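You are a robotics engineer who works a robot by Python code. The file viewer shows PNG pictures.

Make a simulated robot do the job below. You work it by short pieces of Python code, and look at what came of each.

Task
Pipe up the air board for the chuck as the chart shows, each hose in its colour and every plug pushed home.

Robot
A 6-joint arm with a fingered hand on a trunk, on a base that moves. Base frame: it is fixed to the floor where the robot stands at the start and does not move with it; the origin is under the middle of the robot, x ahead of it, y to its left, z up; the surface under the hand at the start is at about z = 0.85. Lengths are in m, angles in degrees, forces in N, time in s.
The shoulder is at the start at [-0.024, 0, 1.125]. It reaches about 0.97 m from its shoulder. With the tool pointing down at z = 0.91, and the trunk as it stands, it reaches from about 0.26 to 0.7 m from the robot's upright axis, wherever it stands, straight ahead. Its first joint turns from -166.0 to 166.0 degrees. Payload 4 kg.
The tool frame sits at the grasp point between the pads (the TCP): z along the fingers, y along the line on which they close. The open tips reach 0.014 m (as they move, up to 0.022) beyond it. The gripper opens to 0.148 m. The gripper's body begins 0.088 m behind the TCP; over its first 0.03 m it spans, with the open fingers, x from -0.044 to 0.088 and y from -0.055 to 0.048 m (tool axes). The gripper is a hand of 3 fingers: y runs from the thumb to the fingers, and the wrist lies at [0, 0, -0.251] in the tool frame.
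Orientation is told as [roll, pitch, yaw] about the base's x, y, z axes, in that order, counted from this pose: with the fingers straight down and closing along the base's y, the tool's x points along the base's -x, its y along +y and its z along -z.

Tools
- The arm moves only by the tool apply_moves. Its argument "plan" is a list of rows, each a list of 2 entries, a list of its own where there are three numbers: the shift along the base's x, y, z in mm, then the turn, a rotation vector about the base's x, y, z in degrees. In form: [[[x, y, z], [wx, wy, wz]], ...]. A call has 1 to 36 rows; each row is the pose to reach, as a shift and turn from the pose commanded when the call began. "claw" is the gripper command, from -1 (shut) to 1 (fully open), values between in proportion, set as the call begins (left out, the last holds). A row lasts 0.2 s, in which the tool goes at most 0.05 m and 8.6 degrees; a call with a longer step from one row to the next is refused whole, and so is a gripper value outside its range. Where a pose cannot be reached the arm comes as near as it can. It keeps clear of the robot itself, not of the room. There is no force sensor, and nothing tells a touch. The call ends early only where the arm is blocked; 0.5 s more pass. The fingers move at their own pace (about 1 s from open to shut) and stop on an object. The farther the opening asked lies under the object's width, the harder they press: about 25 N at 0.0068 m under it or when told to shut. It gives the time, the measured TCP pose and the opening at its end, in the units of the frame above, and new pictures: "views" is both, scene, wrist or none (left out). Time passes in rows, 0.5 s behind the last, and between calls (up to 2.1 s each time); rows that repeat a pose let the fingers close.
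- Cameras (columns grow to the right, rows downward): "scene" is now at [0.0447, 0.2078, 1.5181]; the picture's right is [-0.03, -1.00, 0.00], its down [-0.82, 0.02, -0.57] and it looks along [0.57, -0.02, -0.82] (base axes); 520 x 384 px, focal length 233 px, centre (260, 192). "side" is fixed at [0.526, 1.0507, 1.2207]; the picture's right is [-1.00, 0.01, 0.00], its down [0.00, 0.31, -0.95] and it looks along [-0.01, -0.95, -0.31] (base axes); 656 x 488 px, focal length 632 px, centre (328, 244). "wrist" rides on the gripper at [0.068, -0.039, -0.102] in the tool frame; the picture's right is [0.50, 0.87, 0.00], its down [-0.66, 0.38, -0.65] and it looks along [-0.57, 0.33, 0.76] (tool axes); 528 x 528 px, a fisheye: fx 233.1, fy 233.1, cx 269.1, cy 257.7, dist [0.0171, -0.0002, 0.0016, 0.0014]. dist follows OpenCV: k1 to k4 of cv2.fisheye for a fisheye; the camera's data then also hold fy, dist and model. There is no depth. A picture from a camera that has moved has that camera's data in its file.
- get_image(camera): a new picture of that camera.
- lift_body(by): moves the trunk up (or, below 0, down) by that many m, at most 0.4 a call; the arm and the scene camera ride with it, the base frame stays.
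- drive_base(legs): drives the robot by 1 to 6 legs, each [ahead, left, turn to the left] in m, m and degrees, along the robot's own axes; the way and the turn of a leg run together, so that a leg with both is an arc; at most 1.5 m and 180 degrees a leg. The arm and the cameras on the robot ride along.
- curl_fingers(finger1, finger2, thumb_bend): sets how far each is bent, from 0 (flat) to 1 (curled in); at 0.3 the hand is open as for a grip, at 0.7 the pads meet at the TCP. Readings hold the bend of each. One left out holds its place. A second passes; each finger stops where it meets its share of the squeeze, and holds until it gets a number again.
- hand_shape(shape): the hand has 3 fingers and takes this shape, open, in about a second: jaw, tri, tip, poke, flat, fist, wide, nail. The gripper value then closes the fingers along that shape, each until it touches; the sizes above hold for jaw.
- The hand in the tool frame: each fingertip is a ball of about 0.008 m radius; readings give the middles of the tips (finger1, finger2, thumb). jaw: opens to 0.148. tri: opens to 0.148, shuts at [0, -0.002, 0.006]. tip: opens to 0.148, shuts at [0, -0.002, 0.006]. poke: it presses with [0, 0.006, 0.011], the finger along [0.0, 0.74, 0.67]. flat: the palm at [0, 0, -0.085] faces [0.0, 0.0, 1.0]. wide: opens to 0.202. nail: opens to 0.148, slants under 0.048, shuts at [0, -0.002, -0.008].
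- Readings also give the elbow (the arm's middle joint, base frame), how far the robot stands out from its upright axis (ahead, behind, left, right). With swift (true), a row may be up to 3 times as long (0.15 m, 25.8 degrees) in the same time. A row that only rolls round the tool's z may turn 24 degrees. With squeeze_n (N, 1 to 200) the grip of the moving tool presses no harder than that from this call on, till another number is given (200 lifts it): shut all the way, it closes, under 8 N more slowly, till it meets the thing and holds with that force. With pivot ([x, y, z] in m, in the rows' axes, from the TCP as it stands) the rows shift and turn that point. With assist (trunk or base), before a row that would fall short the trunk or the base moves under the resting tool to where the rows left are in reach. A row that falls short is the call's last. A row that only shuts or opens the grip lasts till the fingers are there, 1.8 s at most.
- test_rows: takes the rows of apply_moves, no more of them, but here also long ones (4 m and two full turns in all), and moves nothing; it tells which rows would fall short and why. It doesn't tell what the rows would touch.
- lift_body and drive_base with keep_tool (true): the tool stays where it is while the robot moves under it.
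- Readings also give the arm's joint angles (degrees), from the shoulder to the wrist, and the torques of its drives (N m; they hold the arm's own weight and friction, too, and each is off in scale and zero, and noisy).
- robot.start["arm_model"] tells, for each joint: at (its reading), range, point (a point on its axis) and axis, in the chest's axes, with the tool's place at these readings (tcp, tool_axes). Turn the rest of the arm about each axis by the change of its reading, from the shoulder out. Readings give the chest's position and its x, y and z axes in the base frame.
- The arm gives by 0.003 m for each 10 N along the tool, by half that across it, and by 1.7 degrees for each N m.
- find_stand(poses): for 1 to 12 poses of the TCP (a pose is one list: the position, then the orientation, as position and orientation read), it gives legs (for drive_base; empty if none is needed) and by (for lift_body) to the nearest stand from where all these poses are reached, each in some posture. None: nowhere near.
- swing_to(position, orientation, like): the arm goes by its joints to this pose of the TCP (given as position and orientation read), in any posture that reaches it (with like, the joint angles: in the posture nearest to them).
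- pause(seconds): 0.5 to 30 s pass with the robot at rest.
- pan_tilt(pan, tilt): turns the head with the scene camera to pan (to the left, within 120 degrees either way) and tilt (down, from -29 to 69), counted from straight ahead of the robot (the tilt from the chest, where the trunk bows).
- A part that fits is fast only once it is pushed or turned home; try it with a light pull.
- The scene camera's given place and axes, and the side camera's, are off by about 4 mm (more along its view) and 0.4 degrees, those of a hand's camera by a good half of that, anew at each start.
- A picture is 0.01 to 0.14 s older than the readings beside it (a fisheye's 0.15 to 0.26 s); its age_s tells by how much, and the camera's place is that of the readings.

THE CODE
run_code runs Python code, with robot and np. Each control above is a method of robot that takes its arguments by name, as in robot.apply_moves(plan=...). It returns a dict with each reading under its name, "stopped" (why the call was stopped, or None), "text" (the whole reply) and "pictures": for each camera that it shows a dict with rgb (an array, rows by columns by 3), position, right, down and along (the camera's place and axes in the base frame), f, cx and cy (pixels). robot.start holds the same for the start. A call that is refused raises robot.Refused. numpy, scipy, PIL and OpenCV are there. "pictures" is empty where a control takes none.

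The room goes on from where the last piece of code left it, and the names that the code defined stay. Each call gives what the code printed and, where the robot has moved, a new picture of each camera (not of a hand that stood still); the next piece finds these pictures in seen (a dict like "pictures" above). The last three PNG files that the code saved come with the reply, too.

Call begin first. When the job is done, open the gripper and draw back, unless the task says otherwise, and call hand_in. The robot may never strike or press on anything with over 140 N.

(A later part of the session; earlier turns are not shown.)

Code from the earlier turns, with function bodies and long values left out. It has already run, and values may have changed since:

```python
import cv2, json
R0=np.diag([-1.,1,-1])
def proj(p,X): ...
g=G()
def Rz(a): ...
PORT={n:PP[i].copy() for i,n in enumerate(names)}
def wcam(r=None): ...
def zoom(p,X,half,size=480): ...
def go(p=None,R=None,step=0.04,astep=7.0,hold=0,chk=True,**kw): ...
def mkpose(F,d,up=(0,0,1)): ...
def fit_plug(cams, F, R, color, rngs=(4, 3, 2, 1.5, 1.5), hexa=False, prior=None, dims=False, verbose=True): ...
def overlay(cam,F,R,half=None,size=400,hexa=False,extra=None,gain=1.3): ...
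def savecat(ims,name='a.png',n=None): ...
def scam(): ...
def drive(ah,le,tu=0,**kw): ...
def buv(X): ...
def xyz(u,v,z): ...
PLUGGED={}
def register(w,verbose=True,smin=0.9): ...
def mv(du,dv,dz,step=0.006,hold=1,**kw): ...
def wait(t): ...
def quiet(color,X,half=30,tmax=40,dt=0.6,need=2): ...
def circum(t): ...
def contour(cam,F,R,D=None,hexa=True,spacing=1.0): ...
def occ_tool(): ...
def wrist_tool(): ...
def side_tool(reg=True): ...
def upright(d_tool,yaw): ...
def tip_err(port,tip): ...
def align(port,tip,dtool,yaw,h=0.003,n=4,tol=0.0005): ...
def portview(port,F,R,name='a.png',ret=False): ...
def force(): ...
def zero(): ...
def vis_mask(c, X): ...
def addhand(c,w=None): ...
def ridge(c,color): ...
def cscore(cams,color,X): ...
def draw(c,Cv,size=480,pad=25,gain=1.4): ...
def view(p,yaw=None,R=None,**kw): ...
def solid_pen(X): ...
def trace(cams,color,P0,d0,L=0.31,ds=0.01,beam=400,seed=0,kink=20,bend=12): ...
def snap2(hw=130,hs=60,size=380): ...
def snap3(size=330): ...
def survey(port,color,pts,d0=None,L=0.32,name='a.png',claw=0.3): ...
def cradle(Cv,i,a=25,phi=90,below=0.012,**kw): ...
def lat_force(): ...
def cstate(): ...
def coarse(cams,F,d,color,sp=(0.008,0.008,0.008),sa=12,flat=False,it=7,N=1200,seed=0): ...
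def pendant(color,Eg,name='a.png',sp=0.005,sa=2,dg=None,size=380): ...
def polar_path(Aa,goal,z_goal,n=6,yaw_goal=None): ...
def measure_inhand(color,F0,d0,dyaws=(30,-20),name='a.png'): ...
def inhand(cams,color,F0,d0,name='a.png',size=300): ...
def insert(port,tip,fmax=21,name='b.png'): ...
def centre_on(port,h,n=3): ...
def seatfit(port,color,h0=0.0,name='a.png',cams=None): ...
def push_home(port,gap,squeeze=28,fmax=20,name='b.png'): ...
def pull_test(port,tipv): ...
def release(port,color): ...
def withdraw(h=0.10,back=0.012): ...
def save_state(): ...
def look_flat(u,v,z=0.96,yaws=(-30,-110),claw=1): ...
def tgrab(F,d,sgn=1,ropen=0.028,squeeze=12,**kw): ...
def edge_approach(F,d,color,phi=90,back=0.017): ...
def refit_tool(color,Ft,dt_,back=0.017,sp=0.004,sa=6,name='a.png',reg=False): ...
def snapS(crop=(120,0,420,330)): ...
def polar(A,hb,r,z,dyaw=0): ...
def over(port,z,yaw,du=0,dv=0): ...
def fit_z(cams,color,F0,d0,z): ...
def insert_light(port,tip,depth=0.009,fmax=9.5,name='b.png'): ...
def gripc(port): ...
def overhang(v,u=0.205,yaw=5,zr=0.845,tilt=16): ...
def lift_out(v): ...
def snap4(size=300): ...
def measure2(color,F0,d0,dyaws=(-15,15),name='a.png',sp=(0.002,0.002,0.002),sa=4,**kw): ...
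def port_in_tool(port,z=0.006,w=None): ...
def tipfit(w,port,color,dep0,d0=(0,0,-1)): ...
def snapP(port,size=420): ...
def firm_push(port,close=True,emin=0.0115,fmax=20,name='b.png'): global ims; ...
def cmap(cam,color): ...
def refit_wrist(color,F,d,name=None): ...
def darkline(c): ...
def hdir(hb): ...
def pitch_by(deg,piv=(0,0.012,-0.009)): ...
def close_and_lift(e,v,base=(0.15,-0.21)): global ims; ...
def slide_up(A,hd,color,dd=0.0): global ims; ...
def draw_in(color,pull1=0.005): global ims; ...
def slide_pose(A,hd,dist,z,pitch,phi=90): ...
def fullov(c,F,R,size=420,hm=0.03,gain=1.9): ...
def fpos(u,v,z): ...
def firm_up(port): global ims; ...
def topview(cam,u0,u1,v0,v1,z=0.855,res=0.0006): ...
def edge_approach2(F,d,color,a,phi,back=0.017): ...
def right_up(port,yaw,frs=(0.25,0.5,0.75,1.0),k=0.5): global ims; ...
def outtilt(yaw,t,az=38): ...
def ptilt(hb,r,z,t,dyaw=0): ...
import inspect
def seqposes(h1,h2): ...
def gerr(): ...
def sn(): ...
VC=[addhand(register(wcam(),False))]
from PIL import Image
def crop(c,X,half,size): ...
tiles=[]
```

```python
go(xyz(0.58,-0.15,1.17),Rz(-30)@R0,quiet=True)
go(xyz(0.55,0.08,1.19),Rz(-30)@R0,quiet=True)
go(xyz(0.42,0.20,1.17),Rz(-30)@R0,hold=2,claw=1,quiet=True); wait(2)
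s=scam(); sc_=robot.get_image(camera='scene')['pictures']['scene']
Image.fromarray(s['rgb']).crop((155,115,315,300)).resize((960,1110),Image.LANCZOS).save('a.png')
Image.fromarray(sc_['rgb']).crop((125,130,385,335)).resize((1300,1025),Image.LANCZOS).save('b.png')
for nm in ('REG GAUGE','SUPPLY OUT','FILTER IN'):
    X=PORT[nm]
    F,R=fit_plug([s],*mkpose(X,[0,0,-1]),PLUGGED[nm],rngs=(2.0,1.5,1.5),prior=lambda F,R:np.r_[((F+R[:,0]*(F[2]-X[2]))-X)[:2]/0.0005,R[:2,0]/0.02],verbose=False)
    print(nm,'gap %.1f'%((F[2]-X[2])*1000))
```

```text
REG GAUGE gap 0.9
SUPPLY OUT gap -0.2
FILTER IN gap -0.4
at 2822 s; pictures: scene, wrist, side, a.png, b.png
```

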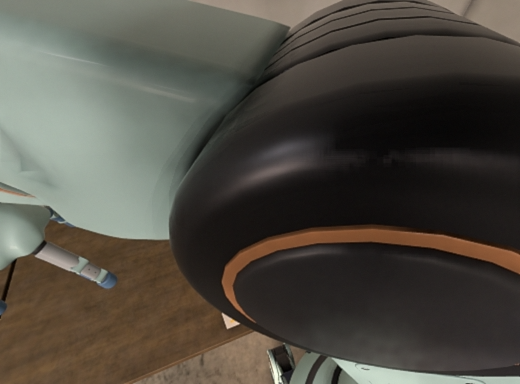

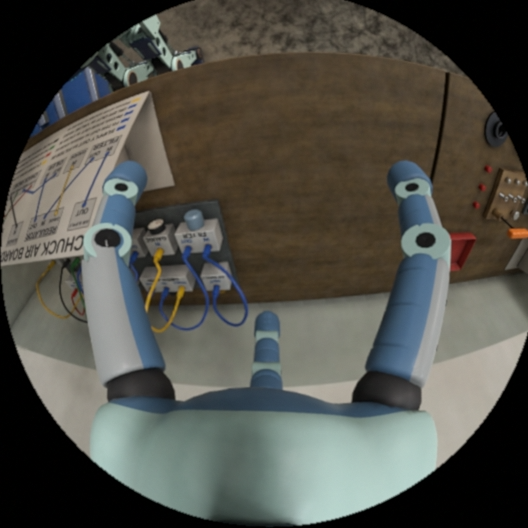

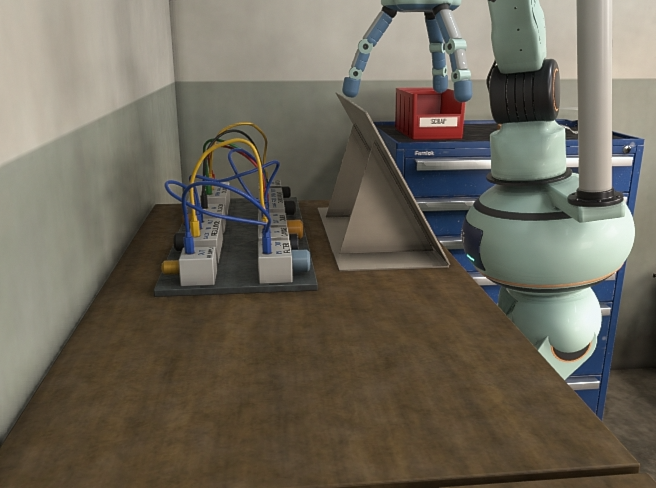

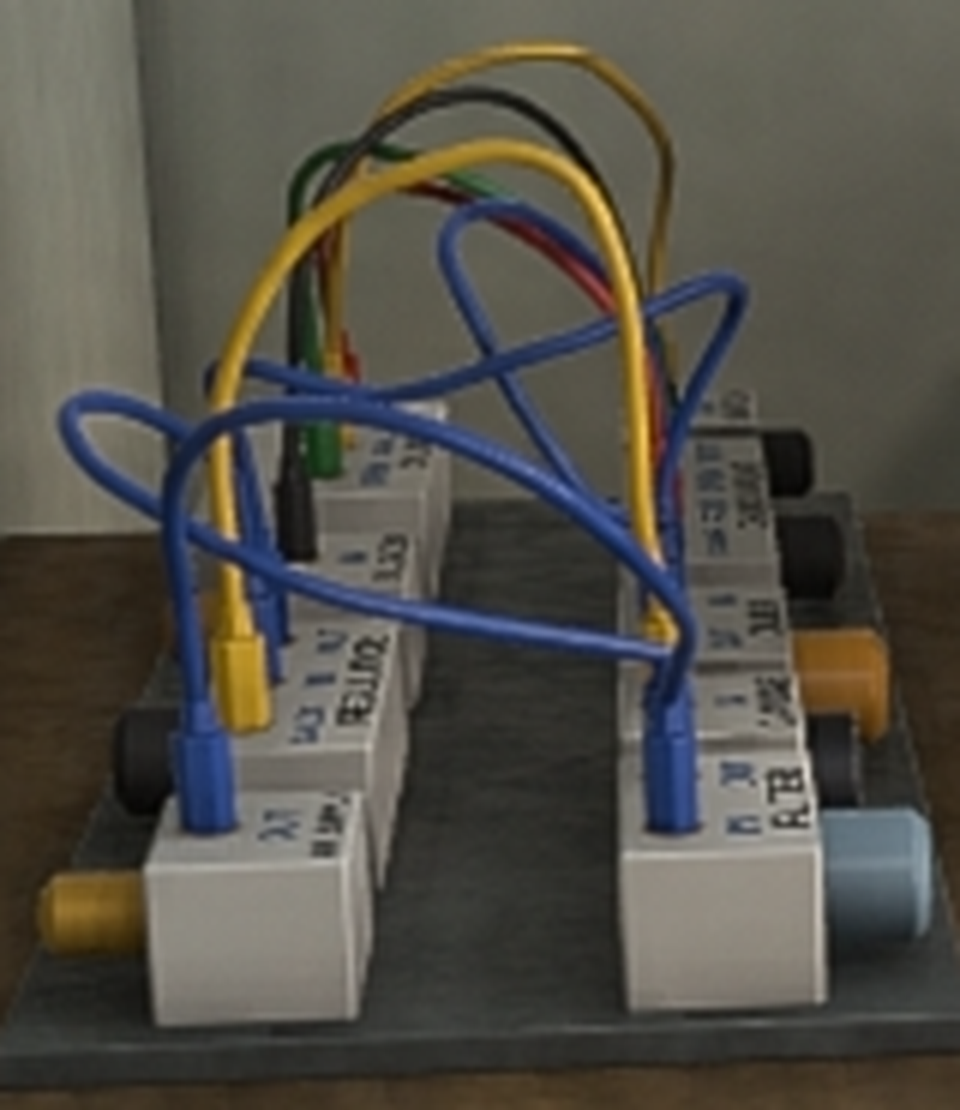

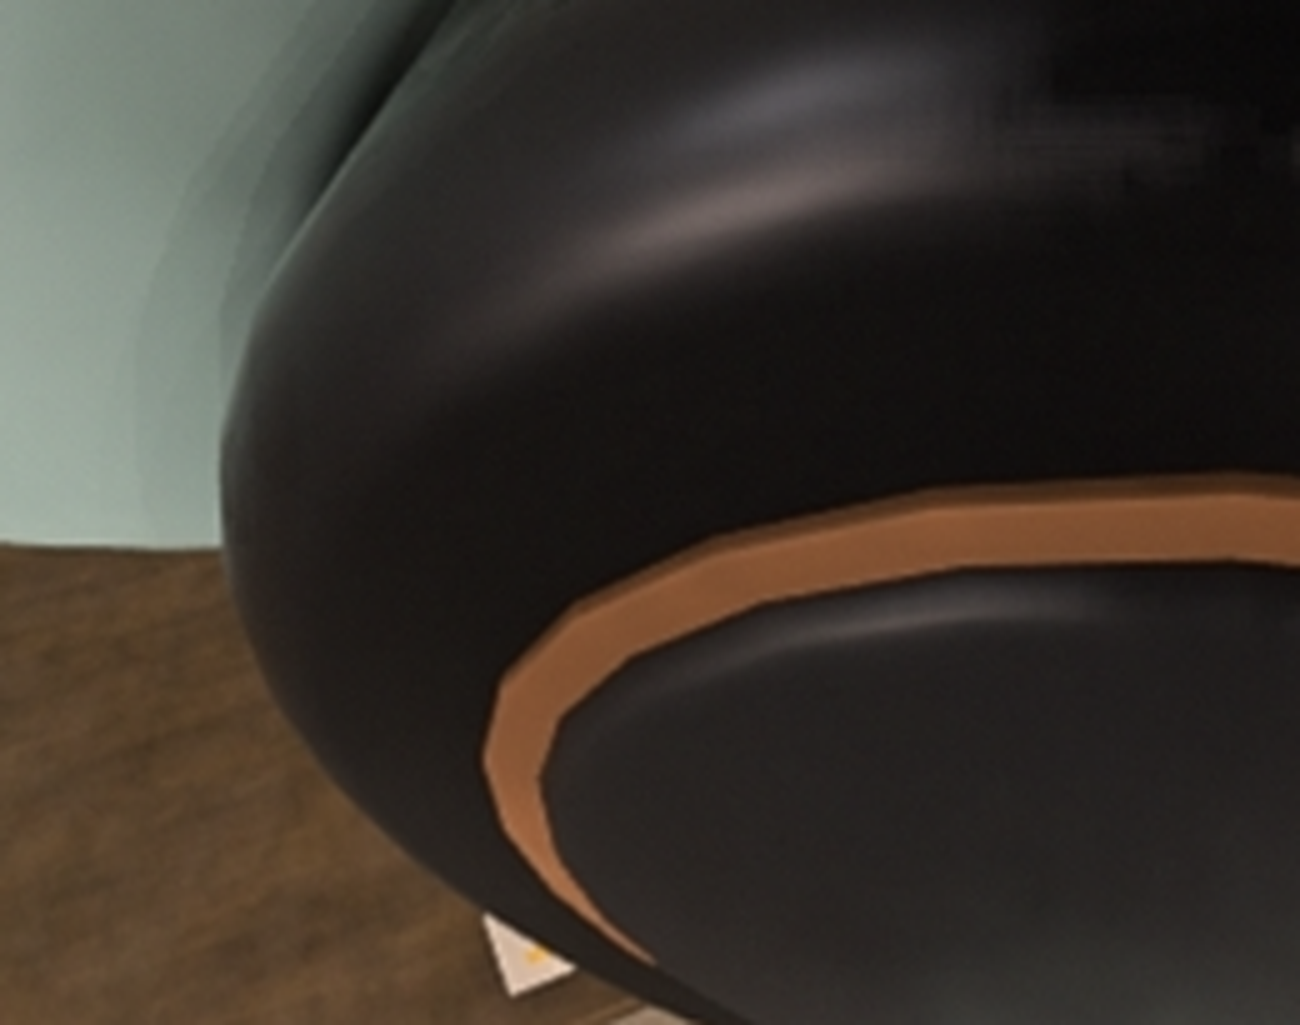

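```python
go(xyz(0.53,0.08,1.21),Rz(-30)@R0,quiet=True)
go(xyz(0.57,-0.38,1.21),Rz(-30)@R0,hold=2,quiet=True)
acc=[robot.get_image(camera='scene')['pictures']['scene']['rgb'].astype(float) for k in range(4)]
im=Image.fromarray(np.mean(acc,0).astype(np.uint8))
im.crop((125,130,385,335)).resize((1300,1025),Image.LANCZOS).save('b.png')
```

```text
at 2826 s; pictures: scene, wrist, side, b.png
```

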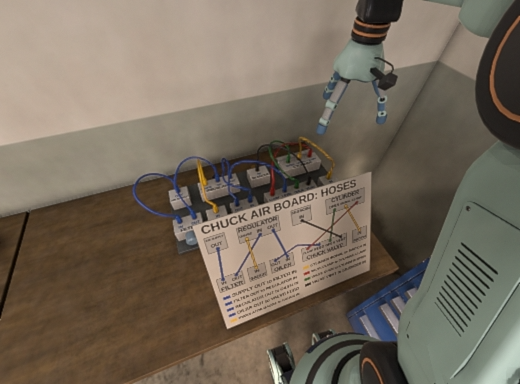

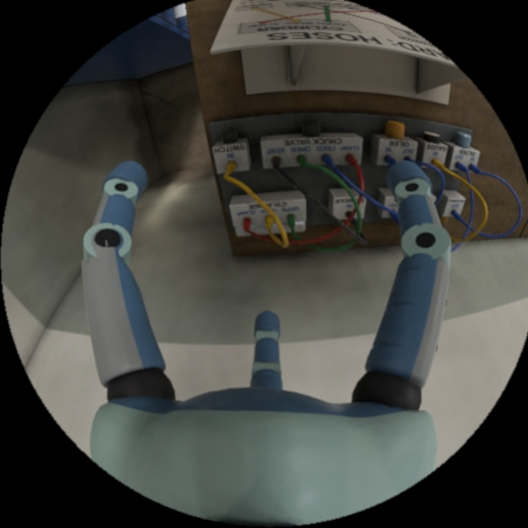

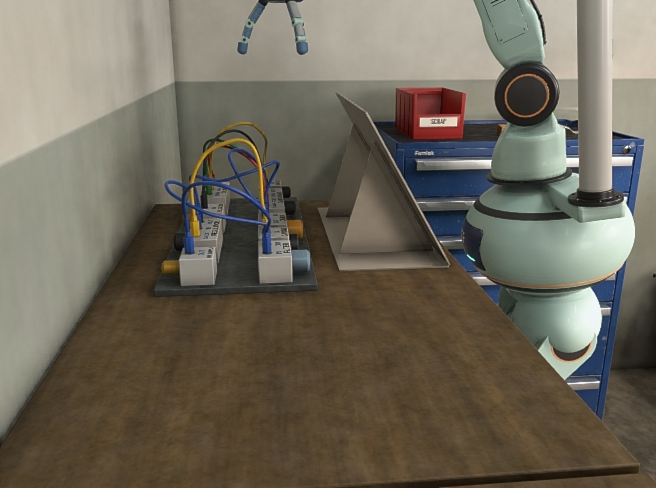

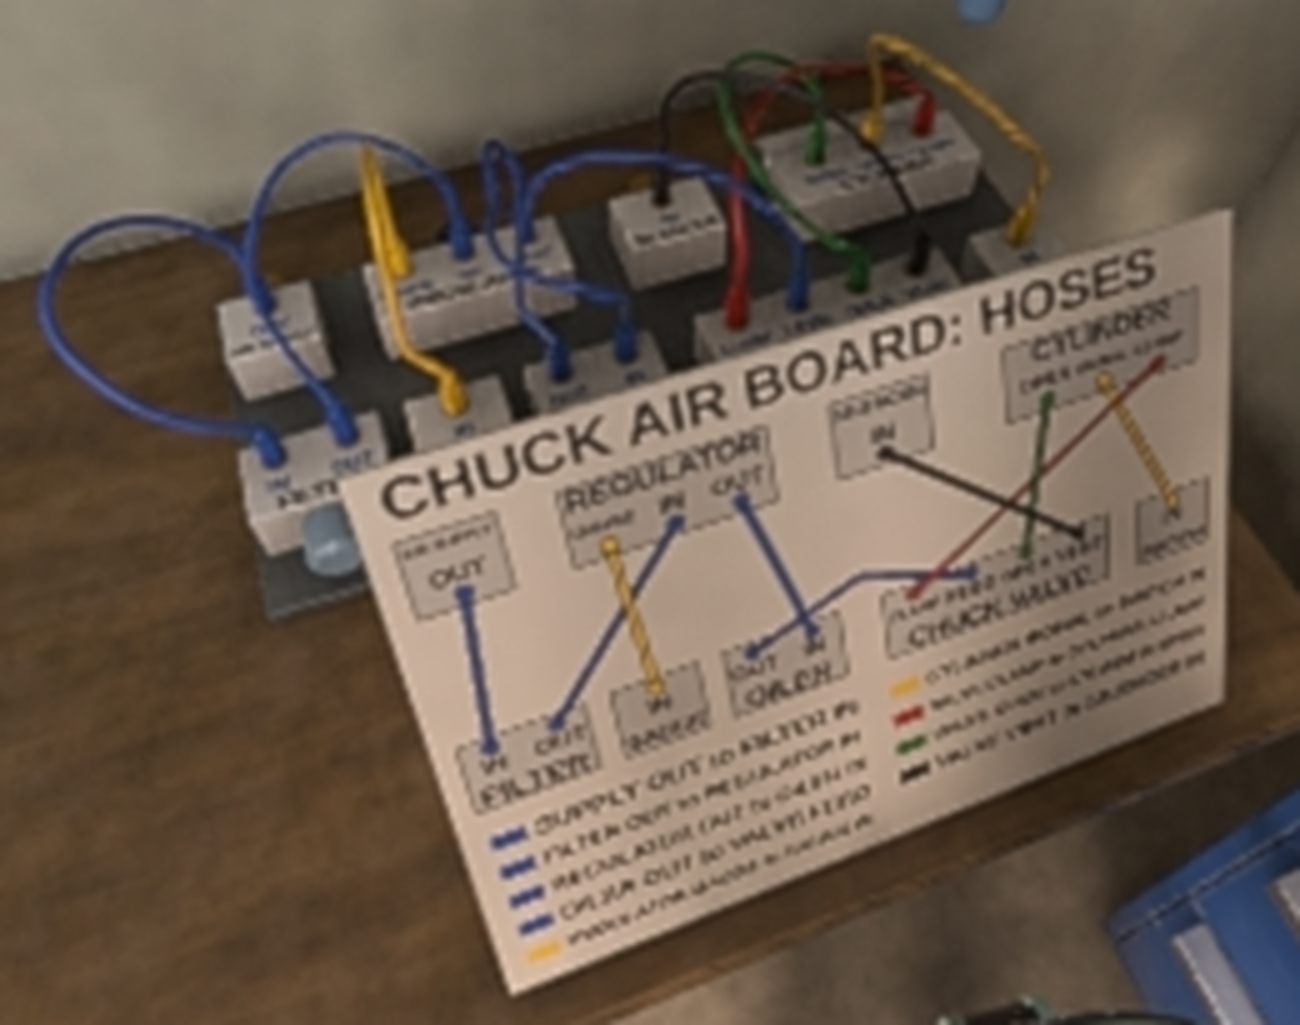

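```python
go(xyz(0.53,-0.05,1.22),Rz(-30)@R0,quiet=True)
drive(-0.14,0.10)
go(xyz(0.36,0.14,1.20),Rz(-30)@R0,hold=2,claw=1,quiet=True); wait(3)
print(buv(g.p), g.last['opening'])
```

```text
base [0.0082, -0.1117, -0.2] chest [-0.0474, -0.1086, 1.1289] tcp [0.3958, 0.1023, 1.2181] None
[0.36 0.14 1.2 ] 0.148
at 2835 s; pictures: scene, wrist, side
```

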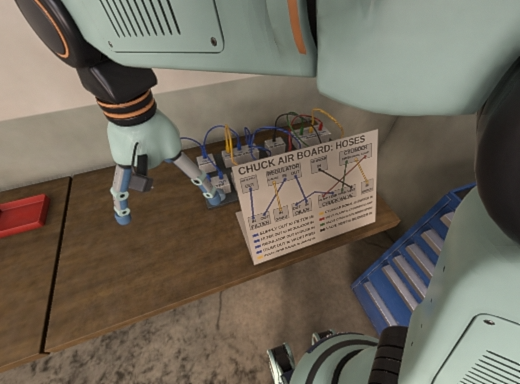

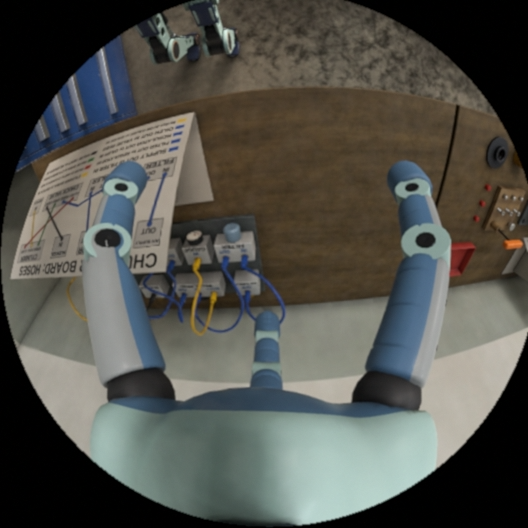

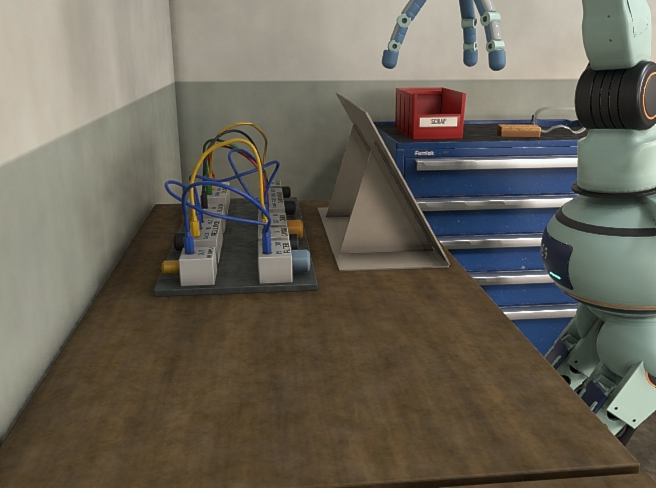

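Request:
hand_in()

```text
Handed in.
```

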